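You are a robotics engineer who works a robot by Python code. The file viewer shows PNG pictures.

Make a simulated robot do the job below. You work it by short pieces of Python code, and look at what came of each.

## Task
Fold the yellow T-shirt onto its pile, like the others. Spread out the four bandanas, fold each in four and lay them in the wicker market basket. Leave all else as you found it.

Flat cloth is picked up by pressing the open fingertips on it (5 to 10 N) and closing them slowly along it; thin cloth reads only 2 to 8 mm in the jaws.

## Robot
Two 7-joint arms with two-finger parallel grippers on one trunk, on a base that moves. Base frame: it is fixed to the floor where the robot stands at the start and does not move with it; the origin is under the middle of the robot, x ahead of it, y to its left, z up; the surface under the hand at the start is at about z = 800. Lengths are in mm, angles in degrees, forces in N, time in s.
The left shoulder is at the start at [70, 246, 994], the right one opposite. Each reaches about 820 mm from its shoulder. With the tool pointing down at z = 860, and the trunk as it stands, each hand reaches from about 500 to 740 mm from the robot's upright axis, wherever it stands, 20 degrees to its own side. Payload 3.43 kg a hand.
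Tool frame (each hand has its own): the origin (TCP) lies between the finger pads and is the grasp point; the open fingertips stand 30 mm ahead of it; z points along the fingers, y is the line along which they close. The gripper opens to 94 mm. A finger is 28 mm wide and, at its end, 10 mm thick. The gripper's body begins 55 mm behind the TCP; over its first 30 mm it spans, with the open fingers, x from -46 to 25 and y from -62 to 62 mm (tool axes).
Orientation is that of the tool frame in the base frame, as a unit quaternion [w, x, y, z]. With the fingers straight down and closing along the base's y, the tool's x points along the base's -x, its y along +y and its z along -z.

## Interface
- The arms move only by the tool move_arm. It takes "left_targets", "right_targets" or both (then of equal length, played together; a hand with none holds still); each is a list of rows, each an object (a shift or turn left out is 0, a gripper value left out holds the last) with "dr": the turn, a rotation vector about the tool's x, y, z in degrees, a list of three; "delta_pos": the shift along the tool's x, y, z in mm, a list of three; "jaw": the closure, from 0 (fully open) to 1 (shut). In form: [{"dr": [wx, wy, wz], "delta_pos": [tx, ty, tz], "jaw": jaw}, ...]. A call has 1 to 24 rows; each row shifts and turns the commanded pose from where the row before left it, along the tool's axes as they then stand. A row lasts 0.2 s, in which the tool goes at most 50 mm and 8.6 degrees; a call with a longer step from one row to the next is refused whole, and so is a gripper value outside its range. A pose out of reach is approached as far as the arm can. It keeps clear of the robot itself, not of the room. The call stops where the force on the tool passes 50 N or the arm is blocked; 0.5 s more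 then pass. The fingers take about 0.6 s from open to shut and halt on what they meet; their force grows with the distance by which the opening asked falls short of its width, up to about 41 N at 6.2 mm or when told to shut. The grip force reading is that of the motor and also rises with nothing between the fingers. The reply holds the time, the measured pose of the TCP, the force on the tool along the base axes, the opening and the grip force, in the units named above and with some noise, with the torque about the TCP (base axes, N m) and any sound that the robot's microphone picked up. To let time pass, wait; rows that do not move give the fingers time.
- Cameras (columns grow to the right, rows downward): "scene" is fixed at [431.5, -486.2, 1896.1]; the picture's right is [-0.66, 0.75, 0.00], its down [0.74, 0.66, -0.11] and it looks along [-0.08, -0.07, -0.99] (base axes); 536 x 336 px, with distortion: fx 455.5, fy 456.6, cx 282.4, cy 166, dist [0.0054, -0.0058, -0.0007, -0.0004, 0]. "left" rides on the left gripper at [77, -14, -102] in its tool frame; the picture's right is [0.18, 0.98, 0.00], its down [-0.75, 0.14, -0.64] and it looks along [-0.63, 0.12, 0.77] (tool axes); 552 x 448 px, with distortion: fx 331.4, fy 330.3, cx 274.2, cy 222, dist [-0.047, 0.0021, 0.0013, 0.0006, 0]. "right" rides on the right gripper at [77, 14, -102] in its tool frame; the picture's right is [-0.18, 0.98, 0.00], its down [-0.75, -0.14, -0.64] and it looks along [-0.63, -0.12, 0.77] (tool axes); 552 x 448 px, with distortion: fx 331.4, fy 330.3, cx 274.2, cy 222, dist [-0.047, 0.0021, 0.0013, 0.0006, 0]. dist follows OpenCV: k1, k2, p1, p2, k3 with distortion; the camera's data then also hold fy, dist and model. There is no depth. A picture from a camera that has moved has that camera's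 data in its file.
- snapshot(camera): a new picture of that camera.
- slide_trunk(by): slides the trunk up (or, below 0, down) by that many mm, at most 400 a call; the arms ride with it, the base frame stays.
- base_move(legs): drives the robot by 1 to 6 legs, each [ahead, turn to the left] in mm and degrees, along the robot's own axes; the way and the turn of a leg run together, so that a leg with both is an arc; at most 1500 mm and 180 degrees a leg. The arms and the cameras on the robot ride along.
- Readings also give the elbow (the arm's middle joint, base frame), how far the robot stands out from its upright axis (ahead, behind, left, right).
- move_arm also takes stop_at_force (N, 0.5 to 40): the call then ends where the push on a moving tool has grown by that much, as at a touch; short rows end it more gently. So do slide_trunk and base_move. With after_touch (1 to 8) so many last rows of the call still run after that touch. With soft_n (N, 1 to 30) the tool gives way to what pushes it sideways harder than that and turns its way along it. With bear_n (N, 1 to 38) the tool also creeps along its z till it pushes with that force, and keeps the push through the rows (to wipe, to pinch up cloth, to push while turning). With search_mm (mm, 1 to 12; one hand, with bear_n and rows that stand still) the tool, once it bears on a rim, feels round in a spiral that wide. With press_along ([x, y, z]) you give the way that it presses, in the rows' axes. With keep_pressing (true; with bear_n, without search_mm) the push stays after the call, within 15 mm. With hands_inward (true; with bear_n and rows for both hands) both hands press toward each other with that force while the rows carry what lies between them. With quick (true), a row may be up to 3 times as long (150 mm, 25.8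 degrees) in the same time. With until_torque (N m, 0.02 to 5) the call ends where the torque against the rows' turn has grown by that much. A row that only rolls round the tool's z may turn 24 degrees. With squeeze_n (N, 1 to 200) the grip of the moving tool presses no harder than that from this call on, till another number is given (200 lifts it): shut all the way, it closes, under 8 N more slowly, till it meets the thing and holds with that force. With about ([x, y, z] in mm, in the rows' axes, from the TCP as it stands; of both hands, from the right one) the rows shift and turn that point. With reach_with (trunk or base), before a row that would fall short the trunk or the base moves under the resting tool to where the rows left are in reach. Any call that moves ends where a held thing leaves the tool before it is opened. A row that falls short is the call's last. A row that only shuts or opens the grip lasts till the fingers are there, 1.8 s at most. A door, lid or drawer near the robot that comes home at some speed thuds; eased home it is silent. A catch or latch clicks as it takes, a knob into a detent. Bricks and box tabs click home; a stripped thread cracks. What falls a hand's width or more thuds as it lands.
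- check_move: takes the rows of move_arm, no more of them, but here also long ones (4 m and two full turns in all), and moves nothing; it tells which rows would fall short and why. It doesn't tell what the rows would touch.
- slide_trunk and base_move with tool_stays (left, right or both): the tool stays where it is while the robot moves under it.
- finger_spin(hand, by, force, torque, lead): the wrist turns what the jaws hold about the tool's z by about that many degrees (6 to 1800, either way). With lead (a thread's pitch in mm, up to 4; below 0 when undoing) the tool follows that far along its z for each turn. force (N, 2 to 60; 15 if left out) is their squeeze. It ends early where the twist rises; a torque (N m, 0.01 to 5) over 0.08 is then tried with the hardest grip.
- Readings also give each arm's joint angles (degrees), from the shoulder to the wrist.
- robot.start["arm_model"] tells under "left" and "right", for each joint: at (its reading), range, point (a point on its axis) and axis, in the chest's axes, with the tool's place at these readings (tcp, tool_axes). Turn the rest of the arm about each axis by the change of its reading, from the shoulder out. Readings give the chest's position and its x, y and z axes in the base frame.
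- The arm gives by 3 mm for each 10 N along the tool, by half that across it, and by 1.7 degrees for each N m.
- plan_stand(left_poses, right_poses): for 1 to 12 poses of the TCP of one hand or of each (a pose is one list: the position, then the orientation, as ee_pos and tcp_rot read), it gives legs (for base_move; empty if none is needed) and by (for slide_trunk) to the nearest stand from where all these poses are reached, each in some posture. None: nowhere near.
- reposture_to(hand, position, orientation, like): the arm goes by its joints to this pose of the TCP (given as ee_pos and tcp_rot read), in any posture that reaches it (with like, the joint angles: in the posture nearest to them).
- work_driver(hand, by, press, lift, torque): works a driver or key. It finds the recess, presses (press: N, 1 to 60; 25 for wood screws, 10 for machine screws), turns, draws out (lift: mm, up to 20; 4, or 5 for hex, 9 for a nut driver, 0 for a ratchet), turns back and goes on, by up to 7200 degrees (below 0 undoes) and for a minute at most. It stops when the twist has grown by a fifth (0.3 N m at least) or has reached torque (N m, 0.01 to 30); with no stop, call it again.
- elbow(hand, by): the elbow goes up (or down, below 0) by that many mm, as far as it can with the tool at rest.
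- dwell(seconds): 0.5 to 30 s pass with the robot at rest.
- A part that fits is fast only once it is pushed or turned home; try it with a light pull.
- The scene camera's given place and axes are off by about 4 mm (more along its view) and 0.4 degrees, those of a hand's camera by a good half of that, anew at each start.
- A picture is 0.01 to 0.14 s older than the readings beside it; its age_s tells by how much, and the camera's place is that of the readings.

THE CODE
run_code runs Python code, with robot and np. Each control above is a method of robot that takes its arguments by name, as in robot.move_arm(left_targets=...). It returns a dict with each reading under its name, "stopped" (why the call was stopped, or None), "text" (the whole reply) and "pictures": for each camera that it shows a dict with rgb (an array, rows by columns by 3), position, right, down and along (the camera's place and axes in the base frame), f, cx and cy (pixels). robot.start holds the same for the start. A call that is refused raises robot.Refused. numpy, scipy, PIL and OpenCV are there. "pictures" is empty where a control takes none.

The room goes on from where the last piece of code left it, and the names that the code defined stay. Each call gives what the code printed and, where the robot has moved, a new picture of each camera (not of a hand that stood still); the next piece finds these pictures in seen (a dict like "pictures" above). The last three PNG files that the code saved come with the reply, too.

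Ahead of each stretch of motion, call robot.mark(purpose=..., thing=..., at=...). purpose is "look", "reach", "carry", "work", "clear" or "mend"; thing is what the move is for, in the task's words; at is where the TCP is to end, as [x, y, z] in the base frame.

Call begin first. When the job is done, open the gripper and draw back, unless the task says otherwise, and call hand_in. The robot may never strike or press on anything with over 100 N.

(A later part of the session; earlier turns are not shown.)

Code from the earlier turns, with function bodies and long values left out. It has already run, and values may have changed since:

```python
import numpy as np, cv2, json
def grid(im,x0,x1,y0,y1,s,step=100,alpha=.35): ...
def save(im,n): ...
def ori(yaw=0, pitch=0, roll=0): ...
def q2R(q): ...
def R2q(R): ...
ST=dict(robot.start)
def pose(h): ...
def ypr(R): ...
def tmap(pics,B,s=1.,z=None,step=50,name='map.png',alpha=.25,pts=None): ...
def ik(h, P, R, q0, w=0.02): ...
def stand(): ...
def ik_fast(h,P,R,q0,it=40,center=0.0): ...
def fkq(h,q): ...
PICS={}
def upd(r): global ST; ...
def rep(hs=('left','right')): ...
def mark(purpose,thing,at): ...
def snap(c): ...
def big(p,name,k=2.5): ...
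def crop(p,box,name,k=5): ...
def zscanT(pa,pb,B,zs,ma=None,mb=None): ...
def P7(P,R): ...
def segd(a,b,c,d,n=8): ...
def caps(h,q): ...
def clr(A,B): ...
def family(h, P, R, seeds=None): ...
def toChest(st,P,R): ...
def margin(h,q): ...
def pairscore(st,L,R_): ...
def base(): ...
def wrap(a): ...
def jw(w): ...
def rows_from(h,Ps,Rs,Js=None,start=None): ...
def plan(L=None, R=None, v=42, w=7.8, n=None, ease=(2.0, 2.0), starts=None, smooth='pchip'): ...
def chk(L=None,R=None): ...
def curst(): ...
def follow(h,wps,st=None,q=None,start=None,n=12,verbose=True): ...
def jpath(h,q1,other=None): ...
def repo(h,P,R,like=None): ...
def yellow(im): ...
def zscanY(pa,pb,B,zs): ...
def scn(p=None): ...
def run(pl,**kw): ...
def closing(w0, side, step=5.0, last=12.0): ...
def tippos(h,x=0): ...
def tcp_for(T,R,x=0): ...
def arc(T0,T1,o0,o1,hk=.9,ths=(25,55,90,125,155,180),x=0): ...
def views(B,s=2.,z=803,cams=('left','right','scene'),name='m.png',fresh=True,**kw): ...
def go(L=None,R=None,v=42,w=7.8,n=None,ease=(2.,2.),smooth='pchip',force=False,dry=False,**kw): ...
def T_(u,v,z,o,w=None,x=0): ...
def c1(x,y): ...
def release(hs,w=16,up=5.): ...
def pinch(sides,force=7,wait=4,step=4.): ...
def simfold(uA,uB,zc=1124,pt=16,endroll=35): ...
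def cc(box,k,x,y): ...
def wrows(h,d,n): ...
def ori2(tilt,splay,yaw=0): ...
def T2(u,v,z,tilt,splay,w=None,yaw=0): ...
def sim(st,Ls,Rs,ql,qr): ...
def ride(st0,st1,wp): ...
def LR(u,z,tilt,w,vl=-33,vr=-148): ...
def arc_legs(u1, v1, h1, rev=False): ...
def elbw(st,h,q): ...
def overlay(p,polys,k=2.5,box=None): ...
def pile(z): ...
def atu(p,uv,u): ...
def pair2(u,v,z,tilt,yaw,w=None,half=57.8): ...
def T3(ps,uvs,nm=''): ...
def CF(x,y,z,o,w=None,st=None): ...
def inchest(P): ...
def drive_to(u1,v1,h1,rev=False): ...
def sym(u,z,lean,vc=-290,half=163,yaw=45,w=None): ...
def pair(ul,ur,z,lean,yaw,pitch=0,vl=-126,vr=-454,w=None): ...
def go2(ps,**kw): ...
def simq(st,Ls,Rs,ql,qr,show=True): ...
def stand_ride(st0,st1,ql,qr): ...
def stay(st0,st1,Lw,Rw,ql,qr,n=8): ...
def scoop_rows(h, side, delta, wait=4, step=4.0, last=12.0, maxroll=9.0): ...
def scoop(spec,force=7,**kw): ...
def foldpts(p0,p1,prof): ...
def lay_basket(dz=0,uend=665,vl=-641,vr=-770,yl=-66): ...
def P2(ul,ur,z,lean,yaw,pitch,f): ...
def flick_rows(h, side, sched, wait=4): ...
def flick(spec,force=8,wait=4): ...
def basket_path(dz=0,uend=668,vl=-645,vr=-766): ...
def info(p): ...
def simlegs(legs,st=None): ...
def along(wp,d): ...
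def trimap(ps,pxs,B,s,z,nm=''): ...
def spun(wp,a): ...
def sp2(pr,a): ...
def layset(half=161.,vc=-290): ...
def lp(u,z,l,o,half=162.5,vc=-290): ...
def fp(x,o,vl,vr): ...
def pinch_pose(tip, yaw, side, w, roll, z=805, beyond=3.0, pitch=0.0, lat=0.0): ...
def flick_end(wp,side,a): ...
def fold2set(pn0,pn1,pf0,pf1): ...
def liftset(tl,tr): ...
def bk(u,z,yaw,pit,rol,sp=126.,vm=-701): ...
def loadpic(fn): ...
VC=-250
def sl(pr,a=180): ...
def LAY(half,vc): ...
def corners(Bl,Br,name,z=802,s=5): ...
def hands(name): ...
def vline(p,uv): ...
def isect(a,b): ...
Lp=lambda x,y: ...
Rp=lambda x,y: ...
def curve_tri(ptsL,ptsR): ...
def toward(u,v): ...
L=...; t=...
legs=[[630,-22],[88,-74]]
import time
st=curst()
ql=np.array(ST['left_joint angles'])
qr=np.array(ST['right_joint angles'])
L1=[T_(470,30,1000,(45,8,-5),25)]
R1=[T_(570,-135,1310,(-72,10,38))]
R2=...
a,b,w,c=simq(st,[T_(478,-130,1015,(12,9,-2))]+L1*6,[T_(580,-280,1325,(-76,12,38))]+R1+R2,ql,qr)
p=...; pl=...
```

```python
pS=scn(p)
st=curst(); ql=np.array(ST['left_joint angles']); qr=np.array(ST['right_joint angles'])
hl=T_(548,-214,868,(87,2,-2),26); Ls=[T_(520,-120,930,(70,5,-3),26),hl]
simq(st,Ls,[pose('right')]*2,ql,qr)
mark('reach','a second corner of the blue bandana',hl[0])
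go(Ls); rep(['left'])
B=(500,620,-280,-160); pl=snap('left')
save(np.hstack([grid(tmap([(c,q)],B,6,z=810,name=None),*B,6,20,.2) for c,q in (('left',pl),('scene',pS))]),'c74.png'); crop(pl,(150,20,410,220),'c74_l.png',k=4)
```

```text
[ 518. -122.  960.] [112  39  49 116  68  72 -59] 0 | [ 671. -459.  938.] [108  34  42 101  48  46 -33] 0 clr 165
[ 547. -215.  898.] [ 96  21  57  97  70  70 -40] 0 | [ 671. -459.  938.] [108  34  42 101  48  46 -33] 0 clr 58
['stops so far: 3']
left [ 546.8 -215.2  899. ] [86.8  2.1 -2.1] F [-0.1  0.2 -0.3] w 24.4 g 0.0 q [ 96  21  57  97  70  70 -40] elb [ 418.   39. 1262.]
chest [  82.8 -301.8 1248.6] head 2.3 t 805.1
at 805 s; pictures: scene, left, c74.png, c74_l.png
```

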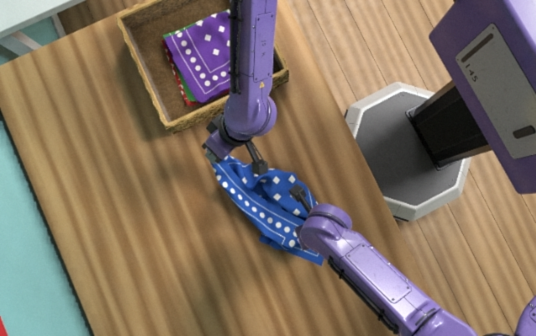

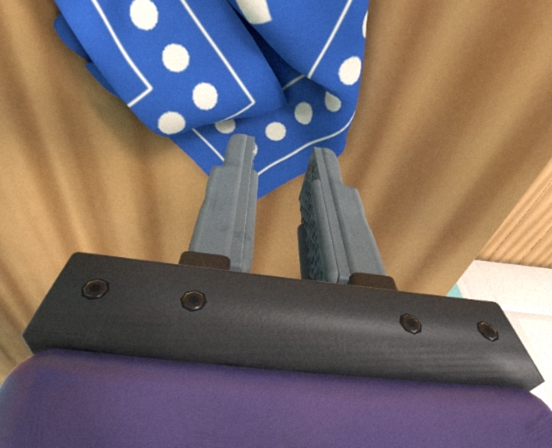

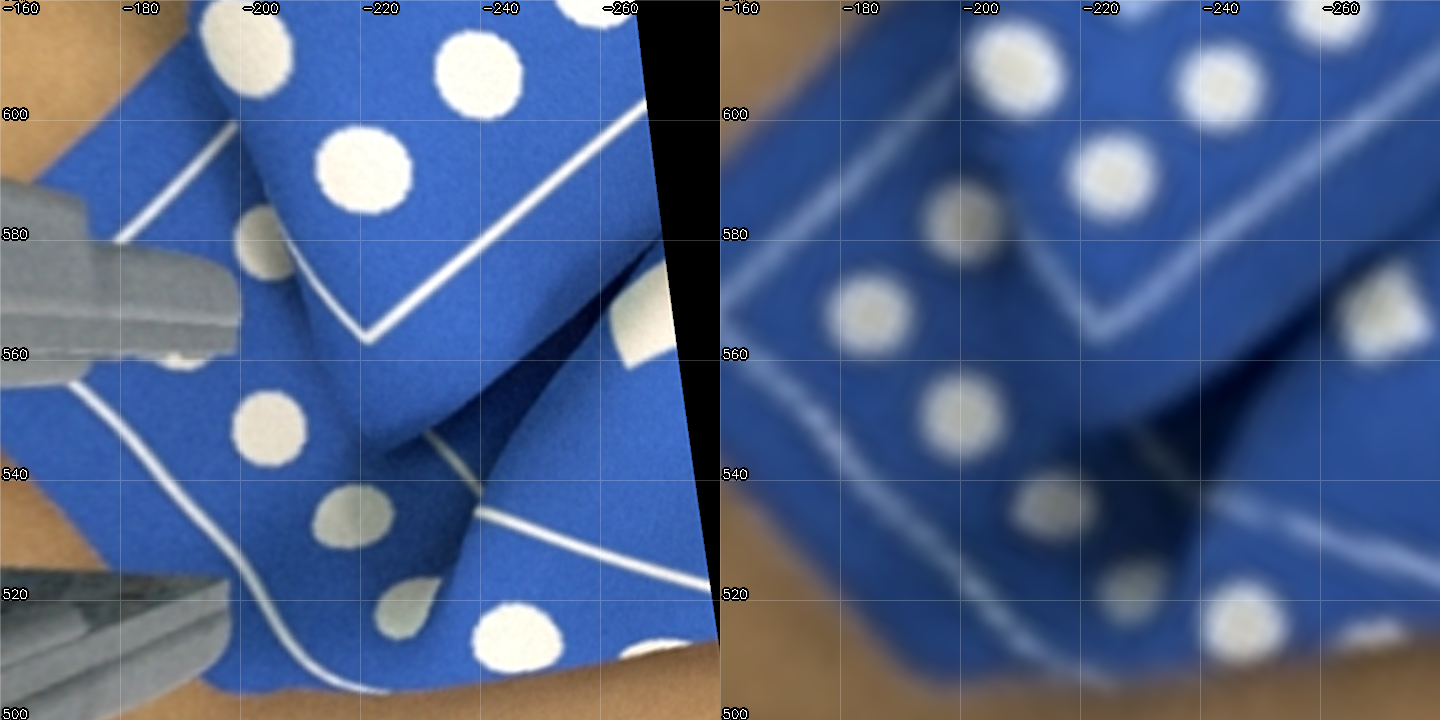

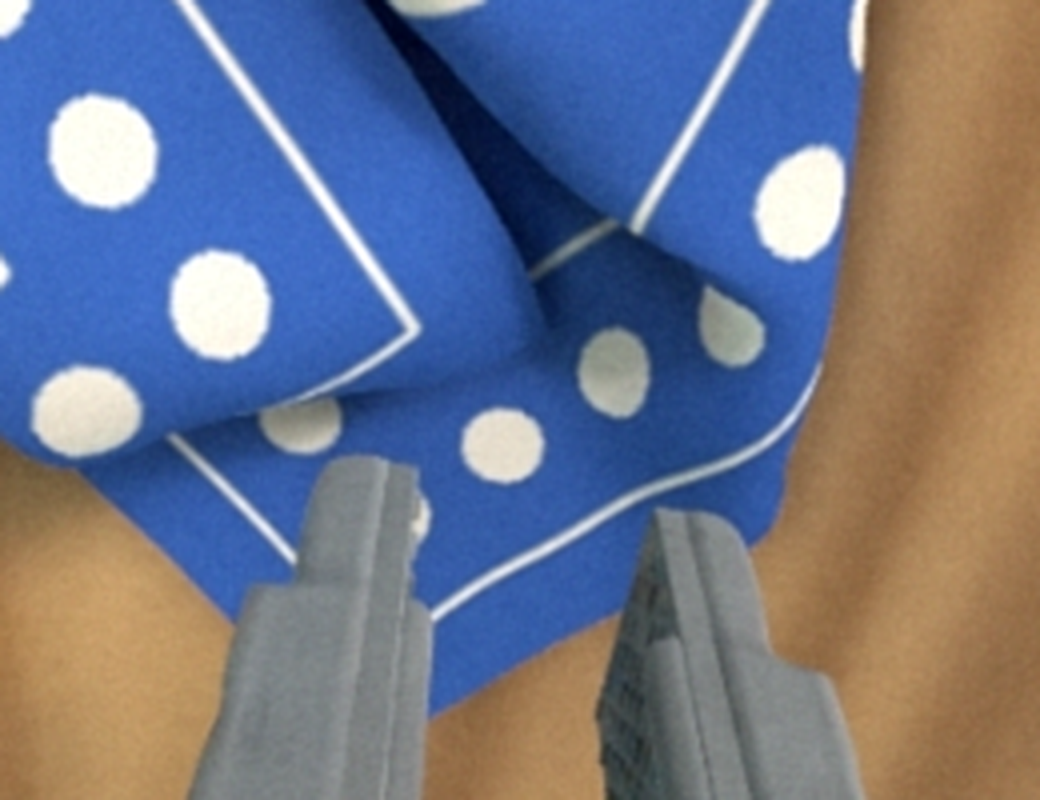

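```python
go([T_(546,-221,824,(88,0,-3),30),T_(549.5,-221.5,813,(88,0,-3),30),T_(552.5,-221.5,806,(88,0,-3),30)],v=14); rep(['left'])
pl=snap('left'); crop(pl,(150,60,420,240),'c75_l.png',k=4)
```

```text
['stops so far: 3']
left [ 551.3 -221.2  835.4] [87.9 -0.1 -2.9] F [-0.1 -0.2  0.3] w 30.3 g 0.1 q [ 87  18  56  89  67  63 -37] elb [ 421.   26. 1219.]
chest [  82.8 -301.7 1248.6] head 2.3 t 807.4
at 807 s; pictures: scene, left, c75_l.png
```

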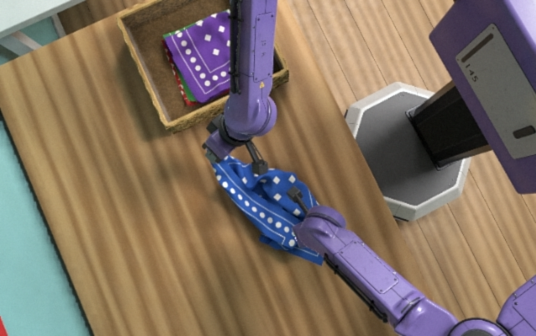

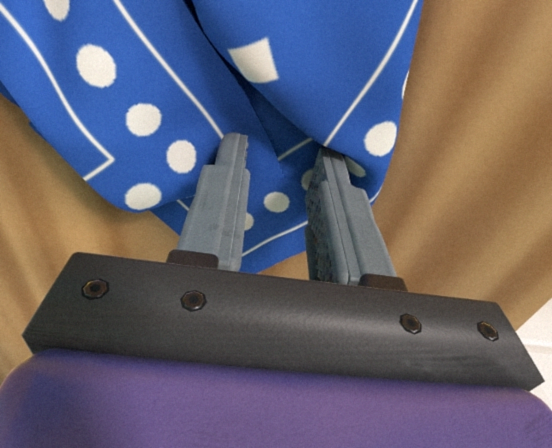

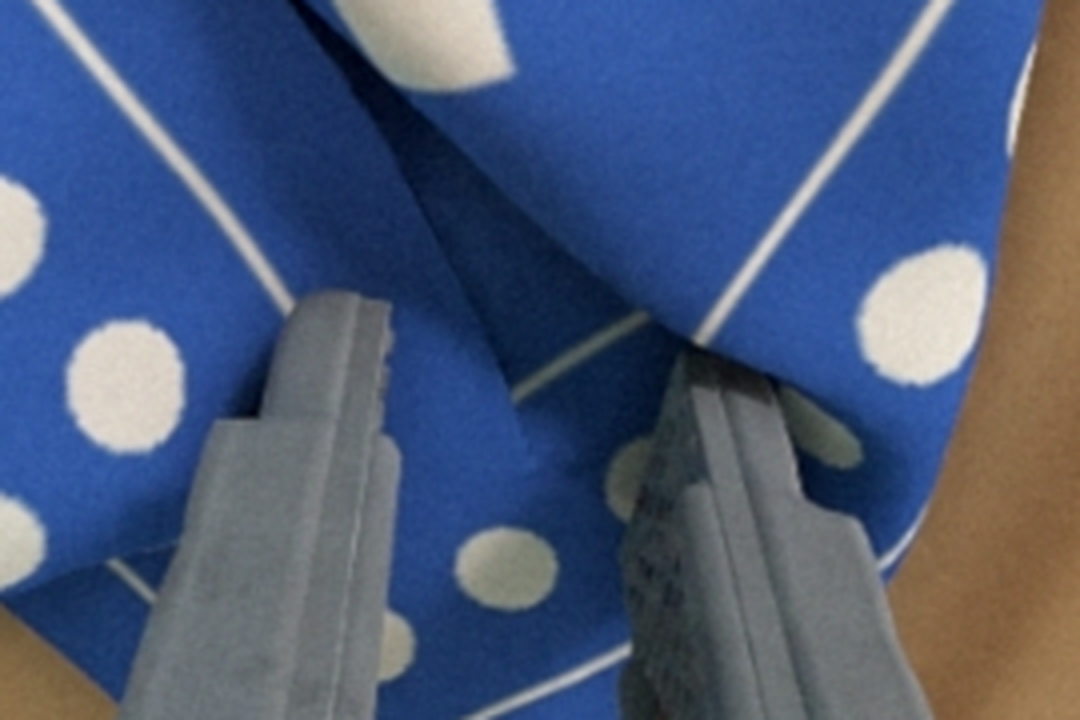

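```python
mark('work','pinch a second corner of the blue bandana',pose('left')[0])
run({'left':[{'jaw':jw(24),'delta_pos':[0,-3.,0]},{}]}); print(ST['left_grip_width'])
flick({'left':(-1,[(20,.6),(16,1),(12.5,0),(5,-3)])},force=7.5); rep(['left']); p1=snap('left')
if ST['left_grip_width']>.8:
    mark('work','spread out the blue bandana',(560,-205,890))
    go([T_(560,-212,858,(82,0,-5))],v=25); rep(['left'])
p2=snap('left')
save(np.hstack([cv2.resize(p['rgb'][40:260,130:440],None,fx=2.5,fy=2.5,interpolation=cv2.INTER_CUBIC) for p in (p1,p2)]),'c76.png')
```

```text
['stops so far: 3']
24.4
['left_mean force: [-1.51, 1.44, 6.92]', 'right_mean force: [-1.14, 0.94, -0.45]', 'stops so far: 3']
left [ 564.5 -222.3  832.3] [88.1 -0.4 -0.2] F [-1.4  0.6  7.1] w 1.9 g 3.0 q [ 86  17  57  83  72  65 -44] elb [ 423.   17. 1211.]
chest [  81.6 -301.8 1248.6] head 2.3 t 810.5
['stops so far: 3']
left [ 558.5 -211.4  885.3] [82.2  0.2 -4.6] F [ 0.4  0.2 -0.3] w 1.9 g 2.0 q [ 94  22  56  96  69  65 -43] elb [ 417.   45. 1254.]
chest [  82.8 -301.8 1248.6] head 2.3 t 812.1
at 812 s; pictures: scene, left, c76.png
```

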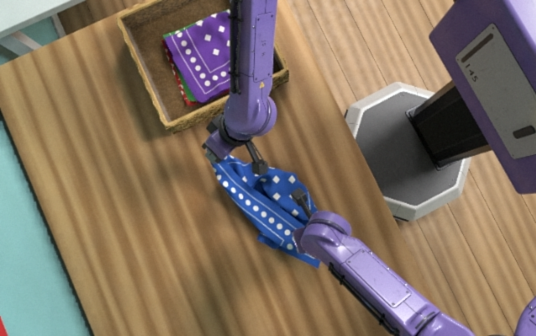

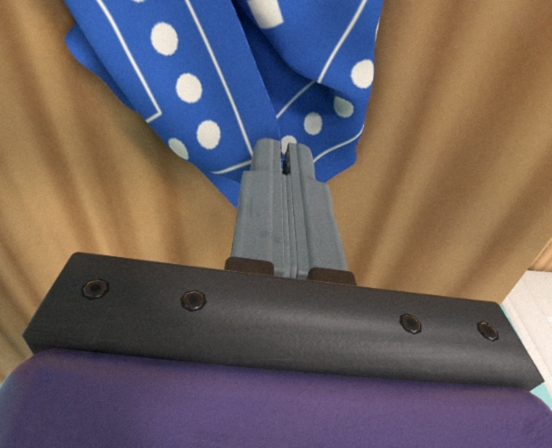

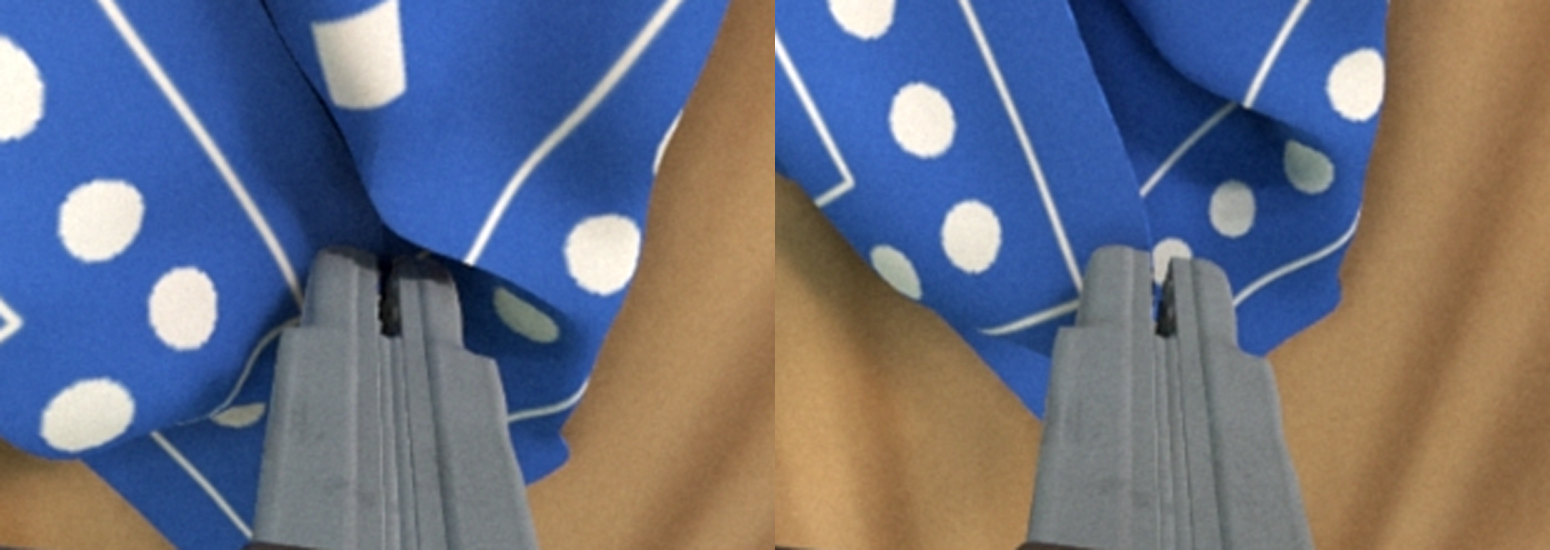

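```python
st=curst(); ql=np.array(ST['left_joint angles']); qr=np.array(ST['right_joint angles'])
up=[(T_(610,-165,970,(68,0,-14)),T_(695,-440,990,(-62,4,28))),(T_(690,-115,1110,(52,0,-22)),T_(725,-415,1115,(-50,0,25))),sym(765,1180,24,half=159,vc=VC)]
a,b,w,c=simq(st,[a for a,b in up],[b for a,b in up],ql,qr)
print([round(np.linalg.norm(a[0]+a[1][:,2]*30-b[0]-b[1][:,2]*30)) for a,b in up])
mark('work','spread out the blue bandana',up[-1][1][0])
go2(up,v=32); rep()
p=snap('scene'); crop(p,(110,100,380,336),'c77_s.png',k=3)
```

```text
[ 603. -162.  999.] [108  36  58 104  72  65 -65] 0 | [ 682. -445. 1016.] [117  37  45 101  73  45 -62] 0 clr 116
[ 681. -108. 1138.] [ 116   42   65   89   88   73 -108] 0 | [ 715. -423. 1142.] [ 121   35   56   85   98   63 -104] 0 clr 185
[ 756.  -82. 1207.] [ 114   30   69   58   97   85 -138] 0 | [ 756. -418. 1207.] [ 120   26   60   65  104   77 -124] 0 clr 220
[289, 302, 318]
['stops so far: 3']
left [ 755.5  -82.9 1207.1] [ 44.9   0.  -24.2] F [-0.1 -0.3 -1.1] w 1.9 g 2.1 q [ 114   30   68   59   97   84 -138] elb [ 383.   78. 1349.]
right [ 757.4 -417.3 1207.3] [-45.1  -0.3  23.9] F [-1.   0.6 -1.7] w 1.9 g 40.8 q [ 120   25   61   64  104   78 -124] elb [ 410. -636. 1371.]
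chest [  82.9 -301.6 1248.5] head 2.3 t 815.8
at 816 s; pictures: scene, right, left, c77_s.png
```

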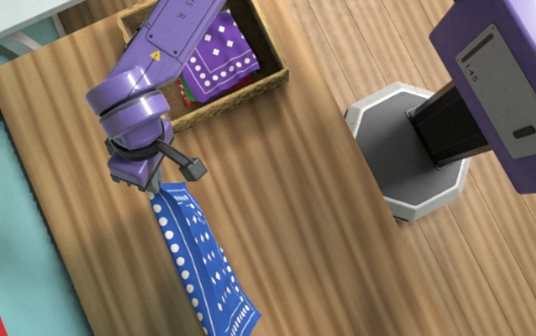

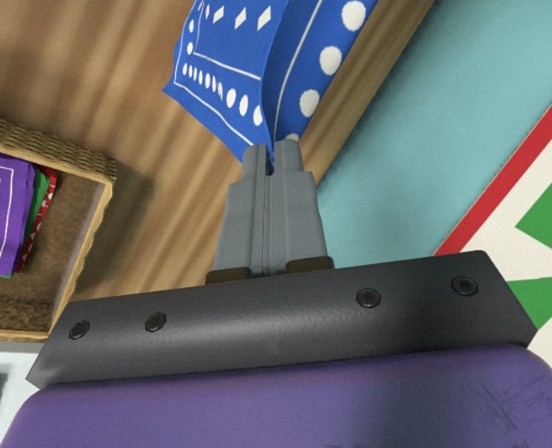

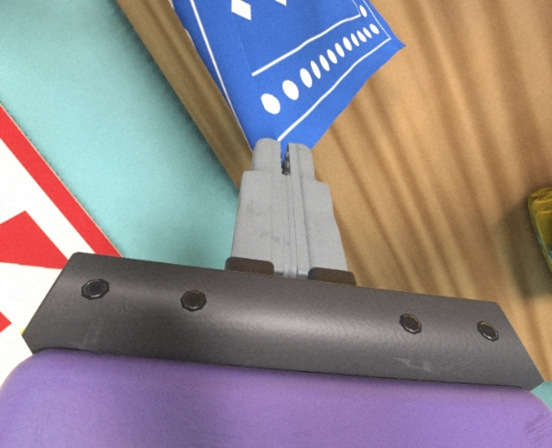

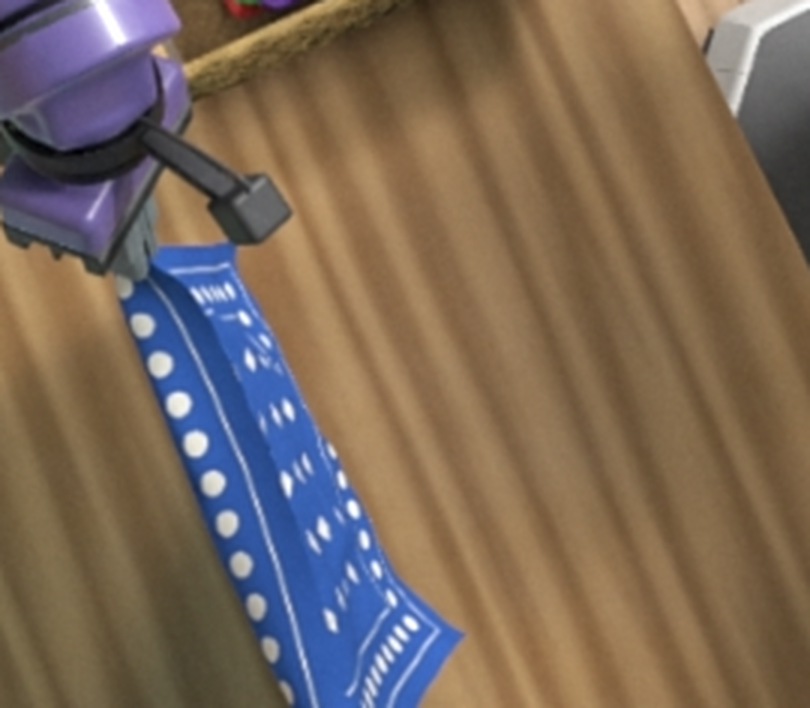

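```python
go2([sym(788,1168,25,half=163.5,vc=VC)],v=8,ease=(1,1)); rep()
lay=[sym(u,z,l,half=h,vc=VC) for u,z,l,h in [(780,1143,25,164),(735,1131,24,164),(690,1092,24,164),(570,960,26,164),(428,819,26,163.5),(392,809,28,163)]]
mark('work','spread out the blue bandana',lay[-1][1][0])
go2(lay[:3],v=24,ease=(2,1)); rep()
p=snap('scene'); crop(p,(130,110,400,336),'c78_s.png',k=3)
```

```text
['stops so far: 3']
left [ 779.2  -77.7 1195.7] [ 45.    0.2 -24.7] F [-0.7 -1.1 -0.9] w 1.9 g 2.2 q [ 111   25   69   49   98   85 -143] elb [ 398.   57. 1336.]
right [ 778.8 -422.7 1194.9] [-45.2   0.4  24.8] F [-1.6  1.  -1.2] w 1.9 g 40.9 q [ 116   23   61   58  104   77 -128] elb [ 420. -625. 1358.]
chest [  82.6 -301.8 1248.6] head 2.3 t 820.2
['stops so far: 3']
left [ 681.   -77.  1119.3] [ 45.   -0.3 -24.4] F [-0.3 -0.5 -0.1] w 1.9 g 2.4 q [ 113   47   66   89   91   70 -120] elb [ 338.  150. 1323.]
right [ 681.  -422.3 1119.3] [-44.9  -0.2  24.4] F [-1.   0.8 -2.1] w 1.9 g 41.3 q [ 122   39   55   94   97   60 -104] elb [ 382. -699. 1361.]
chest [  82.8 -301.8 1248.9] head 2.3 t 822.6
at 823 s; pictures: scene, right, left, c78_s.png
```

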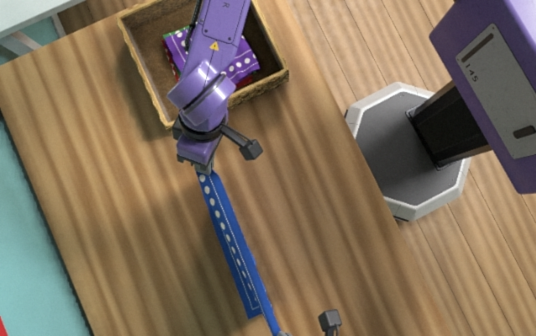

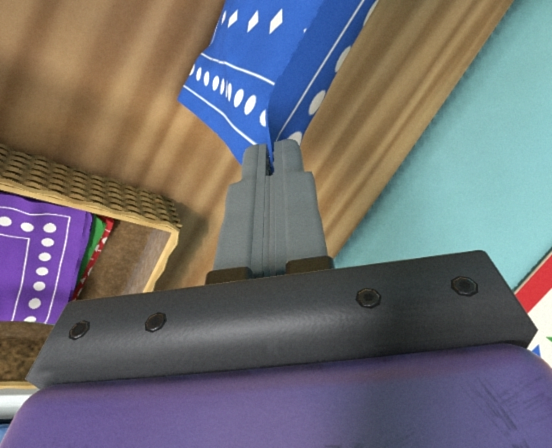

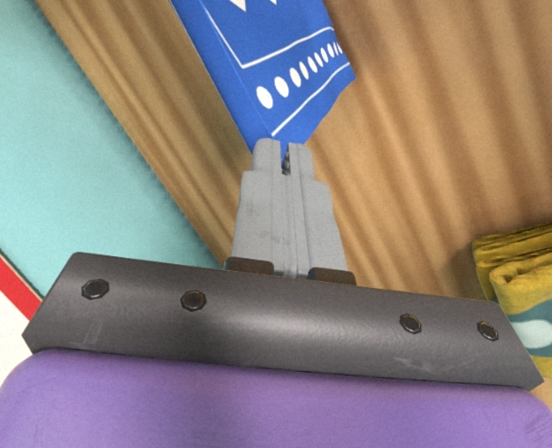

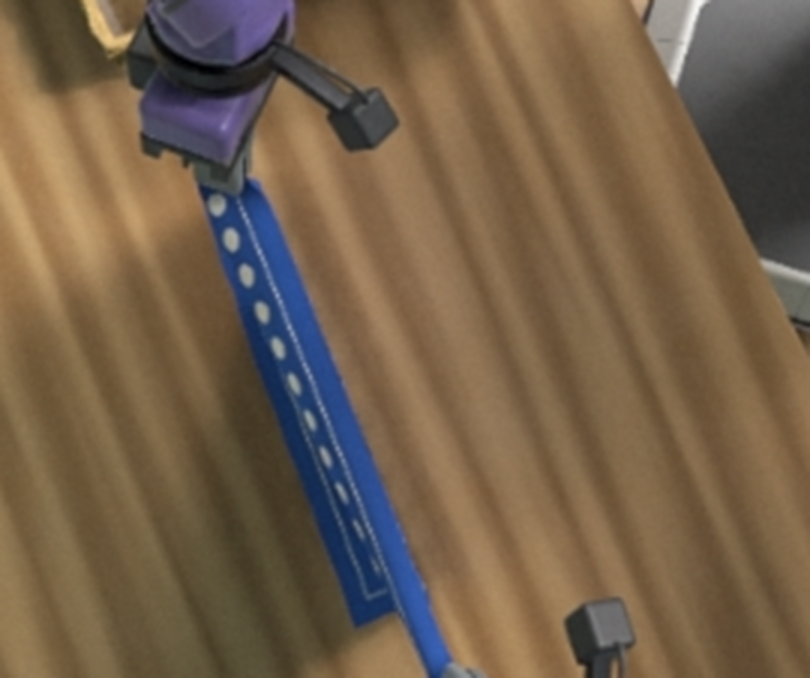

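```python
go2(lay[3:],v=30,ease=(1,2)); rep()
p=snap('scene'); tmap([('scene',scn(p))],(340,800,-500,-20),2.,z=802,name='c79_map.png')
```

```text
['stops so far: 3']
left [382.  -75.6 835.8] [ 45.    0.  -27.9] F [ 0.2 -0.8 -1. ] w 1.9 g 2.4 q [ 80  77  44 133  12  36 -57] elb [ 212.  227. 1212.]
right [ 381.1 -424.5  838.2] [-45.2   0.1  28.2] F [0.3 0.4 2.2] w 1.9 g 41.0 q [ 83  53  39 136  -7  55 -27] elb [ 357. -757. 1202.]
chest [  82.5 -301.6 1248.1] head 2.3 t 827.7
at 828 s; pictures: scene, right, left, c79_map.png
```

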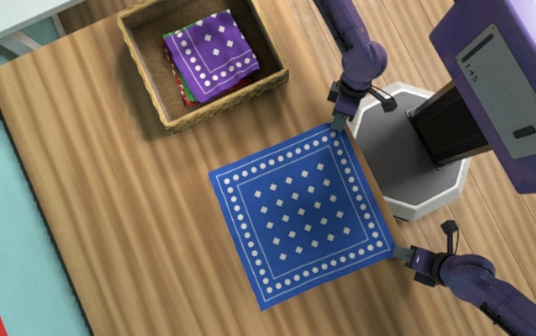

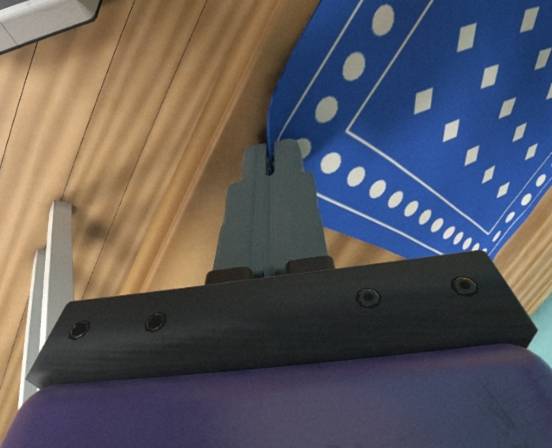

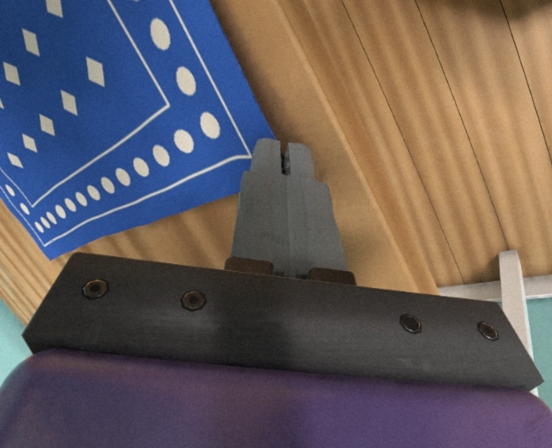

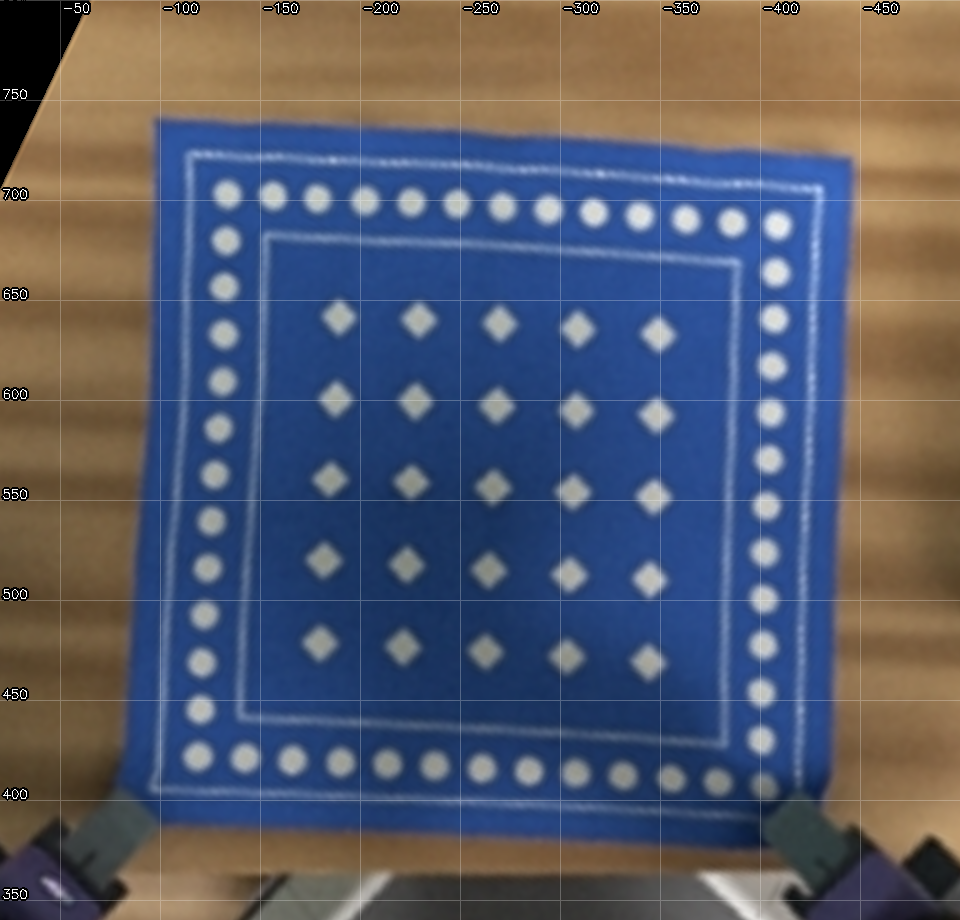

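```python
corners((355,455,-150,-50),(355,455,-450,-350),'c80.png',z=804,s=6); crop(PICS['left'],(200,90,360,210),'c80_l.png',k=6); print(tippos('left').round(1),tippos('right').round(1))
```

```text
[391.9 -85.5 809.3] [ 391.2 -414.6  811.8]
at 828 s; pictures: c80.png, c80_l.png
```

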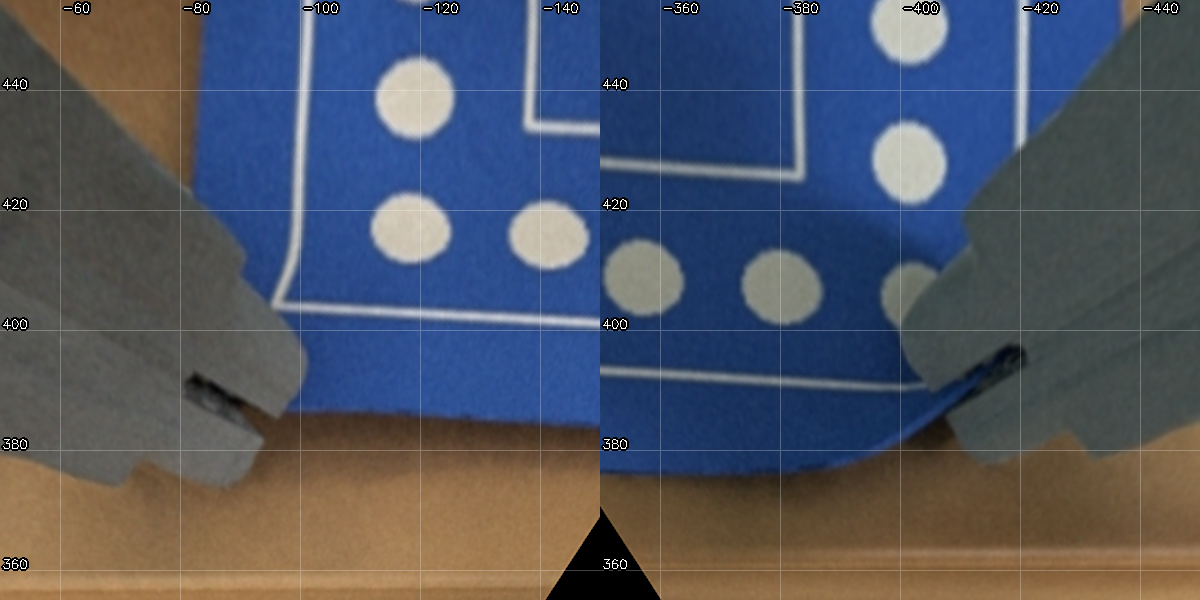

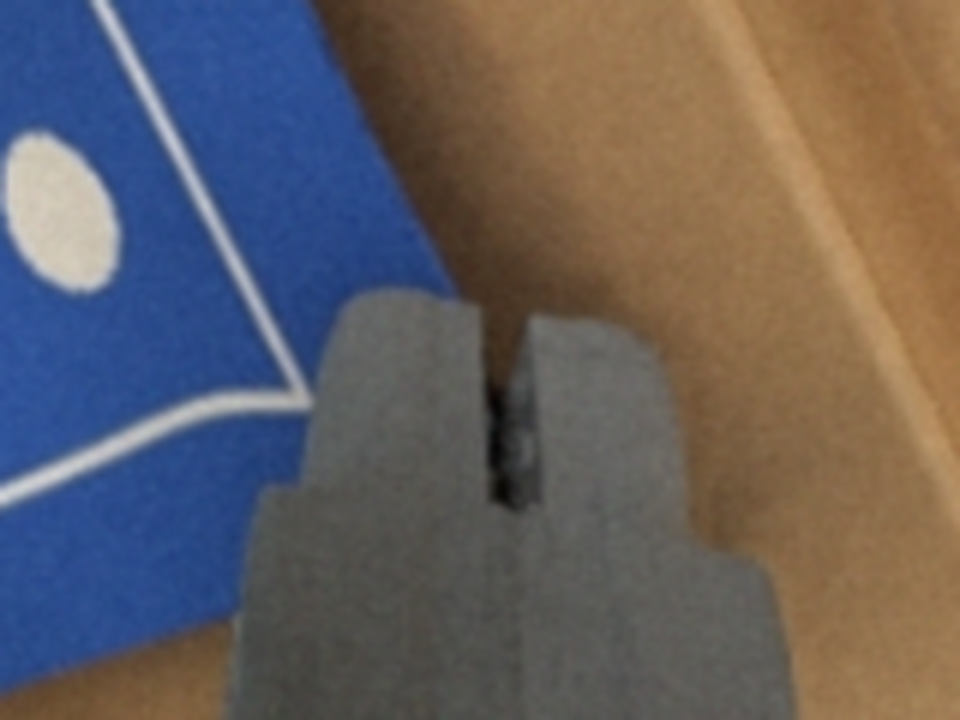

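```python
def fold1set(l0,l1,r0,r1):
    fr=[.037,.12,.235,.296,.81,.917,.978]; zs=[837,875,919,928,905,868,830]; o=[(23,48,-3),(15,57,-11),(3,74,-21),(-8,86,-24),(-18,98,-21),(-24,105,-17),(-29,112,-14)]; out=[]
    l0,l1,r0,r1=[np.array(x,float) for x in (l0,l1,r0,r1)]
    for f,z,(lean,yaw,pit) in zip(fr,zs,o):
        a=l0+(l1-l0)*f; b=r0+(r1-r0)*f
        out.append((T_(a[0],a[1],805+(z-805)*(l1[0]-l0[0])/324,(yaw,pit,-lean)),T_(b[0],b[1],805+(z-805)*(r1[0]-r0[0])/324,(-yaw,pit,lean))))
    return out
F=fold1set((392,-88),(732,-104),(391.5,-412.5),(705,-425))
print([round(np.linalg.norm(a[0]+a[1][:,2]*30-b[0]-b[1][:,2]*30),1) for a,b in F])
st=curst(); ql=np.array(ST['left_joint angles']); qr=np.array(ST['right_joint angles'])
a,b,w,c=simq(st,[a for a,b in F[:4]],[b for a,b in F[:4]],ql,qr,show=False)
a,b,w2,c2=simq((st[0]+130,st[1]+3,st[2]-2,st[3]),[a for a,b in F[4:]],[b for a,b in F[4:]],a,b)
if max(w,w2)<2:
    mark('work','fold the blue bandana in half',F[-1][1][0])
    r=go2(F[:4],v=26,ease=(2,1)); rep()
    if not r['stopped'] and ST['left_grip_width']>.8:
        upd(robot.base_move(legs=[[128,-2]])); print(np.round(base(),1),tippos('left').round(1),tippos('right').round(1))
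        go2(F[4:],v=24,ease=(1,2)); rep(); print(tippos('left').round(1),tippos('right').round(1))
        corners((650,770,-190,-70),(630,750,-470,-350),'c81.png')
```

```text
[np.float64(324.4), np.float64(324.2), np.float64(323.9), np.float64(323.7), np.float64(322.5), np.float64(322.3), np.float64(322.2)]
[675. -90. 937.] [ 95  52  60  95 100  75 -78] 0 | [ 653. -434.  928.] [ 97  44  56 100 105  64 -65] 0 clr 234
[713. -92. 897.] [ 88  40  61  76 105  80 -81] 0 | [ 689. -435.  892.] [ 91  35  57  84 110  70 -69] 0 clr 232
[736. -92. 857.] [ 81  31  61  58 109  85 -85] 0 | [ 709. -436.  855.] [ 84  29  58  69 114  75 -72] 0 clr 242
['stops so far: 3']
left [498.1 -81.2 960.8] [ 86.1 -23.9   8.2] F [-0.   0.5 -1.4] w 1.9 g 2.4 q [ 99  61  60 110  93  71 -81] elb [ 294.  195. 1259.]
right [ 490.  -427.1  949.5] [-85.7 -23.7  -8.1] F [-0.7  0.2 -2.7] w 1.9 g 41.2 q [103  53  53 116  96  57 -62] elb [ 364. -752. 1277.]
chest [  82.5 -301.7 1249.4] head 2.3 t 830.3
[ 2.089e+02 -2.993e+02  1.000e-01] [ 630.3 -104.6  933. ] [ 611.5 -426.7  920.7]
['stops so far: 3']
left [734.3 -93.  857. ] [111.6 -14.   28.9] F [0.1 1.3 0.1] w 1.9 g 2.4 q [ 80  31  62  59 108  85 -85] elb [ 535.   77. 1193.]
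right [ 707.8 -436.   855.4] [-112.   -14.1  -28.6] F [ 0.5  0.8 -2.6] w 1.9 g 40.8 q [ 84  29  58  70 113  74 -71] elb [ 545. -662. 1206.]
chest [ 212.3 -298.9 1249.4] head 0.3 t 834.4
[ 723.1 -104.2  831.5] [ 696.9 -424.6  829.9]
at 834 s; pictures: scene, right, left, c81.png
```

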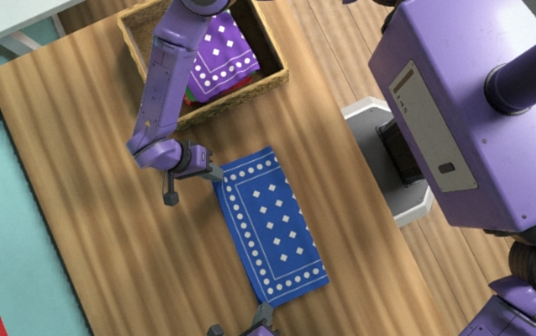

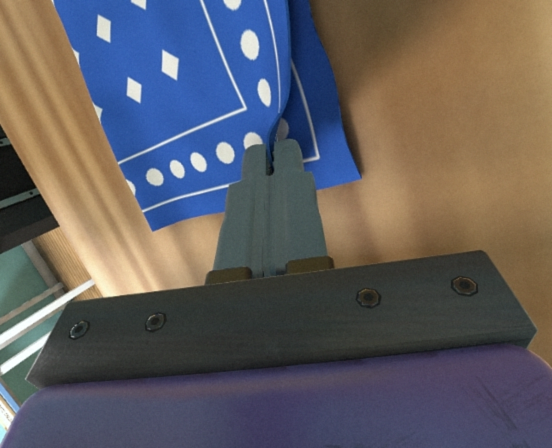

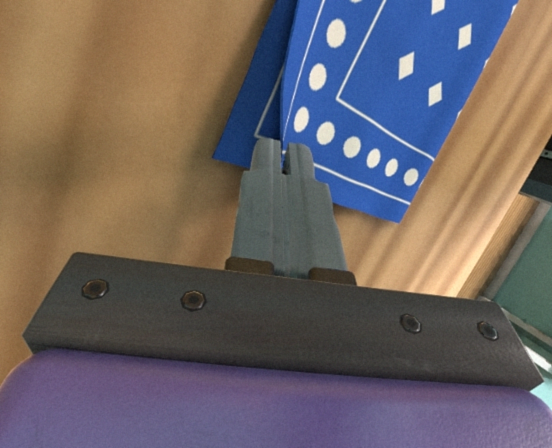

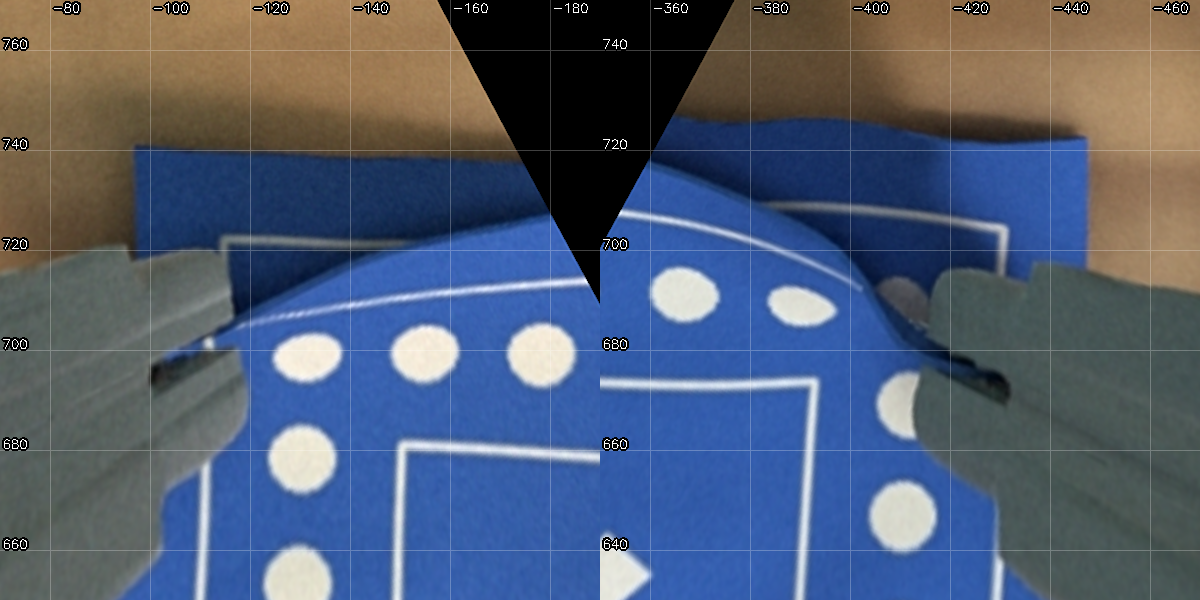

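```python
go2([pair(733,704.5,811.5,-30,114,-14,vl=-104.5,vr=-428)],v=12); rep()
mark('clear','the blue bandana',(735,-455,870))
release(['left','right'],w=18,up=5)
Pl,Rl=pose('left'); Pr,Rr=pose('right'); tl=tippos('left')
go([T_(tl[0]+9,tl[1]+9,tl[2]+10,(112,-12,24)),T_(tl[0]+8,tl[1]+8,865,(100,-8,16))],[(Pr+[16,-15,11],Rr),(Pr+[20,-19,44],Rr)],v=22,ease=(2,0))
st=curst(); ql=np.array(ST['left_joint angles']); qr=np.array(ST['right_joint angles'])
hl=T_(555,-422,850,(-47,3,4.5),30); hr=T_(714,-432,850,(-137,3,-3.4),34)
Ls=[T_(665,-220,895,(50,-2,8),24),T_(585,-360,885,(-12,3,6),30),hl]
Rs=[T_(722,-442,868,(-122,-6,-16),24),T_(717,-436,862,(-133,1,-6),34),hr]
a,b,w,c=simq(st,Ls,Rs,ql,qr)
if w<2 and c>10:
    mark('reach','the right-hand corners of the blue bandana',hr[0])
    go(Ls,Rs,w=8.3,v=40,ease=(0,2)); rep()
    corners((510,610,-470,-370),(660,760,-480,-380),'c82.png',s=6)
    p=snap('scene'); tmap([('scene',scn(p))],(520,780,-480,-40),2.4,z=804,name='c82_map.png')
```

```text
['stops so far: 3']
left [743.7 -91.7 837.9] [114.3 -14.2  29.7] F [ 0.2  0.8 -0.9] w 1.9 g 2.3 q [ 77  28  63  50 110  86 -87] elb [ 539.   60. 1175.]
right [ 715.8 -439.8  837.9] [-113.9  -14.2  -30.3] F [-1.2  1.   0. ] w 1.9 g 41.0 q [ 80  27  58  63 115  76 -75] elb [ 547. -651. 1188.]
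chest [ 211.5 -298.4 1249.5] head 0.3 t 835.5
['stops so far: 3']
['stops so far: 3']
[ 669. -222.  925.] [100  19  55  94  84  77 -86] 0 | [ 727. -449.  897.] [ 96  32  53  82 104  66 -43] 0 clr 123
[ 583. -363.  915.] [ 101   -5   57   97   75   72 -115] 0 | [ 720. -438.  892.] [100  26  47  87  95  62 -15] 0 clr 45
[ 552. -422.  880.] [  96  -15   55   89   74   66 -141] 0 | [ 716. -432.  880.] [100  23  45  87  93  62  -7] 0 clr 43
['stops so far: 3']
left [ 552.3 -422.8  880.9] [-47.    2.6   4.1] F [-0.   0.5  0. ] w 30.0 g 0.0 q [  96  -15   56   89   74   66 -142] elb [ 554. -150. 1261.]
right [ 716.5 -431.6  879.9] [-137.1    3.3   -3.4] F [-0.   0.1 -1.4] w 34.8 g 0.1 q [100  22  44  86  94  61  -7] elb [ 559. -631. 1279.]
chest [ 212.  -298.7 1251.2] head 0.3 t 842.1
at 842 s; pictures: scene, right, left, c82.png, c82_map.png
```

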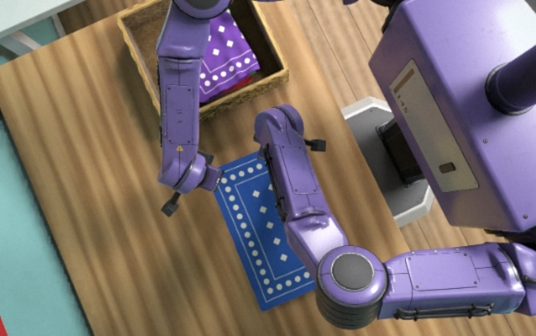

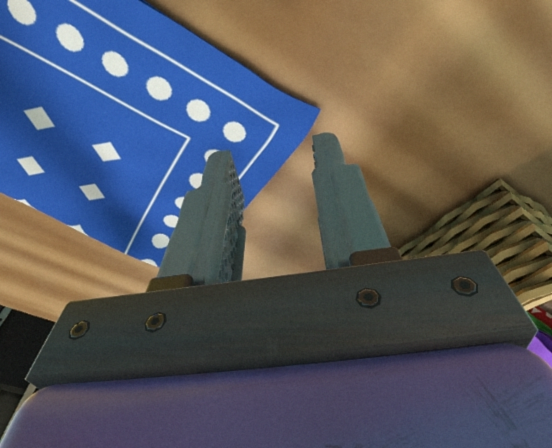

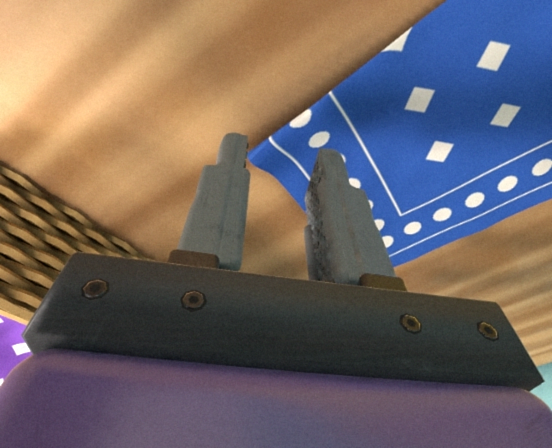

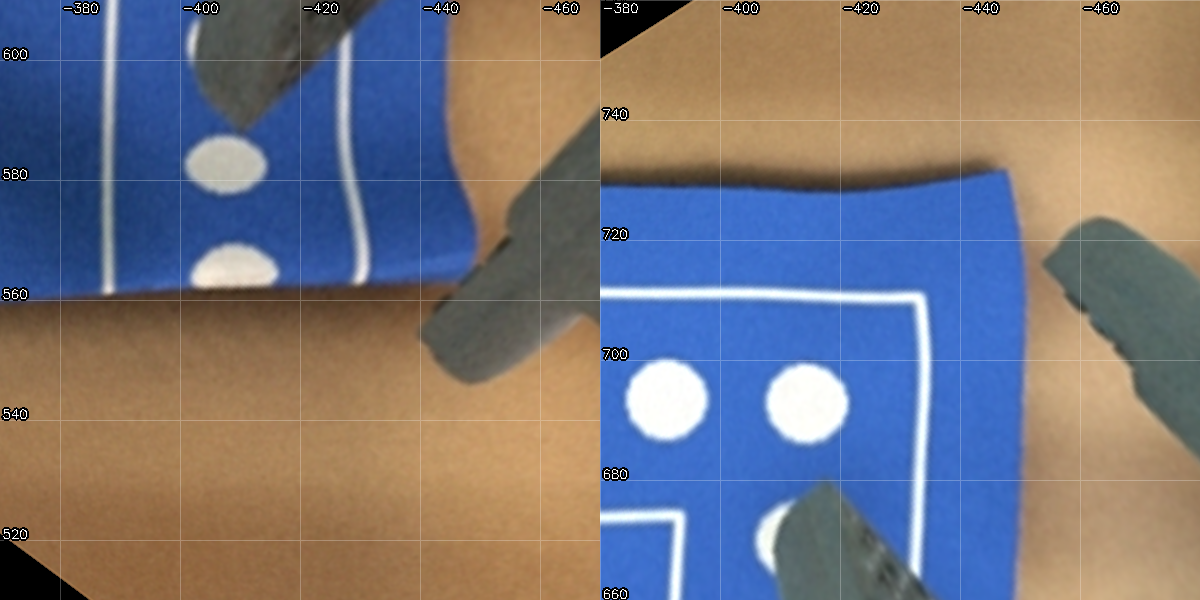

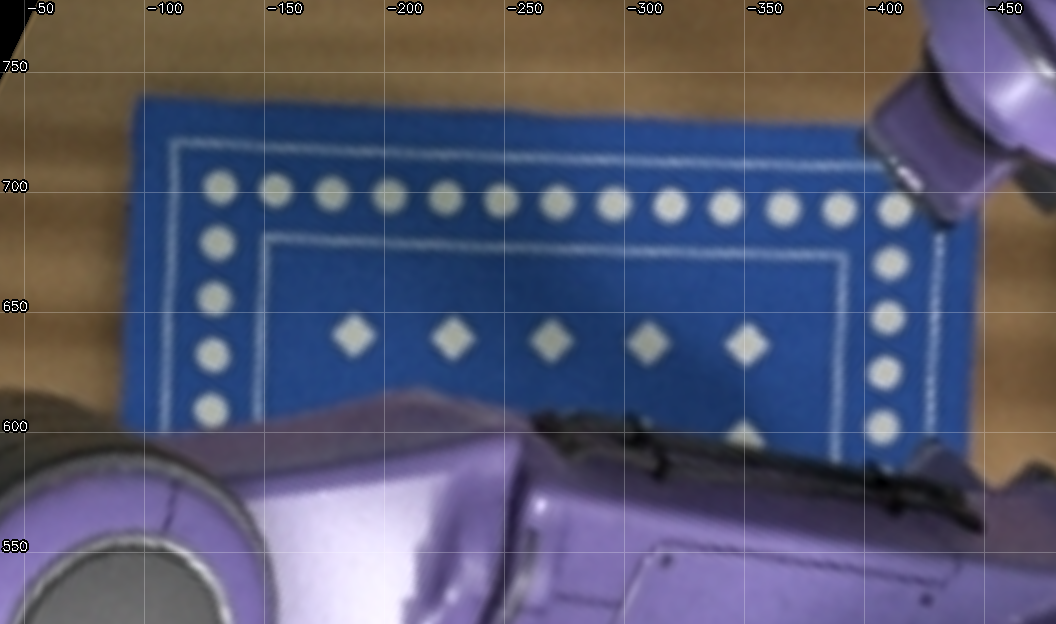

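```python
gl=pinch_pose((556.5,-443.5),-46,1,30,4.5); gr=pinch_pose((730,-448.5),-137,-1,38,-3.0,beyond=2.5)
go([along(gl,-12),gl],[along(gr,-12),gr],v=20); rep(); hands('c83.png')
corners((510,610,-470,-370),(660,760,-480,-380),'c83b.png',s=6)
```

```text
['stops so far: 3']
left [ 563.  -436.5  834.8] [-46.    0.3   4.6] F [-0.4  0.8  0.4] w 30.0 g 0.0 q [  85  -19   55   76   70   70 -148] elb [ 545. -167. 1209.]
right [ 720.5 -437.6  834.4] [-137.    -0.    -2.9] F [-0.1  0.1 -0.4] w 37.7 g 0.1 q [94 22 44 83 92 54 -5] elb [ 561. -630. 1249.]
chest [ 212.  -298.7 1250. ] head 0.3 t 843.7
at 844 s; pictures: scene, right, left, c83.png, c83b.png
```

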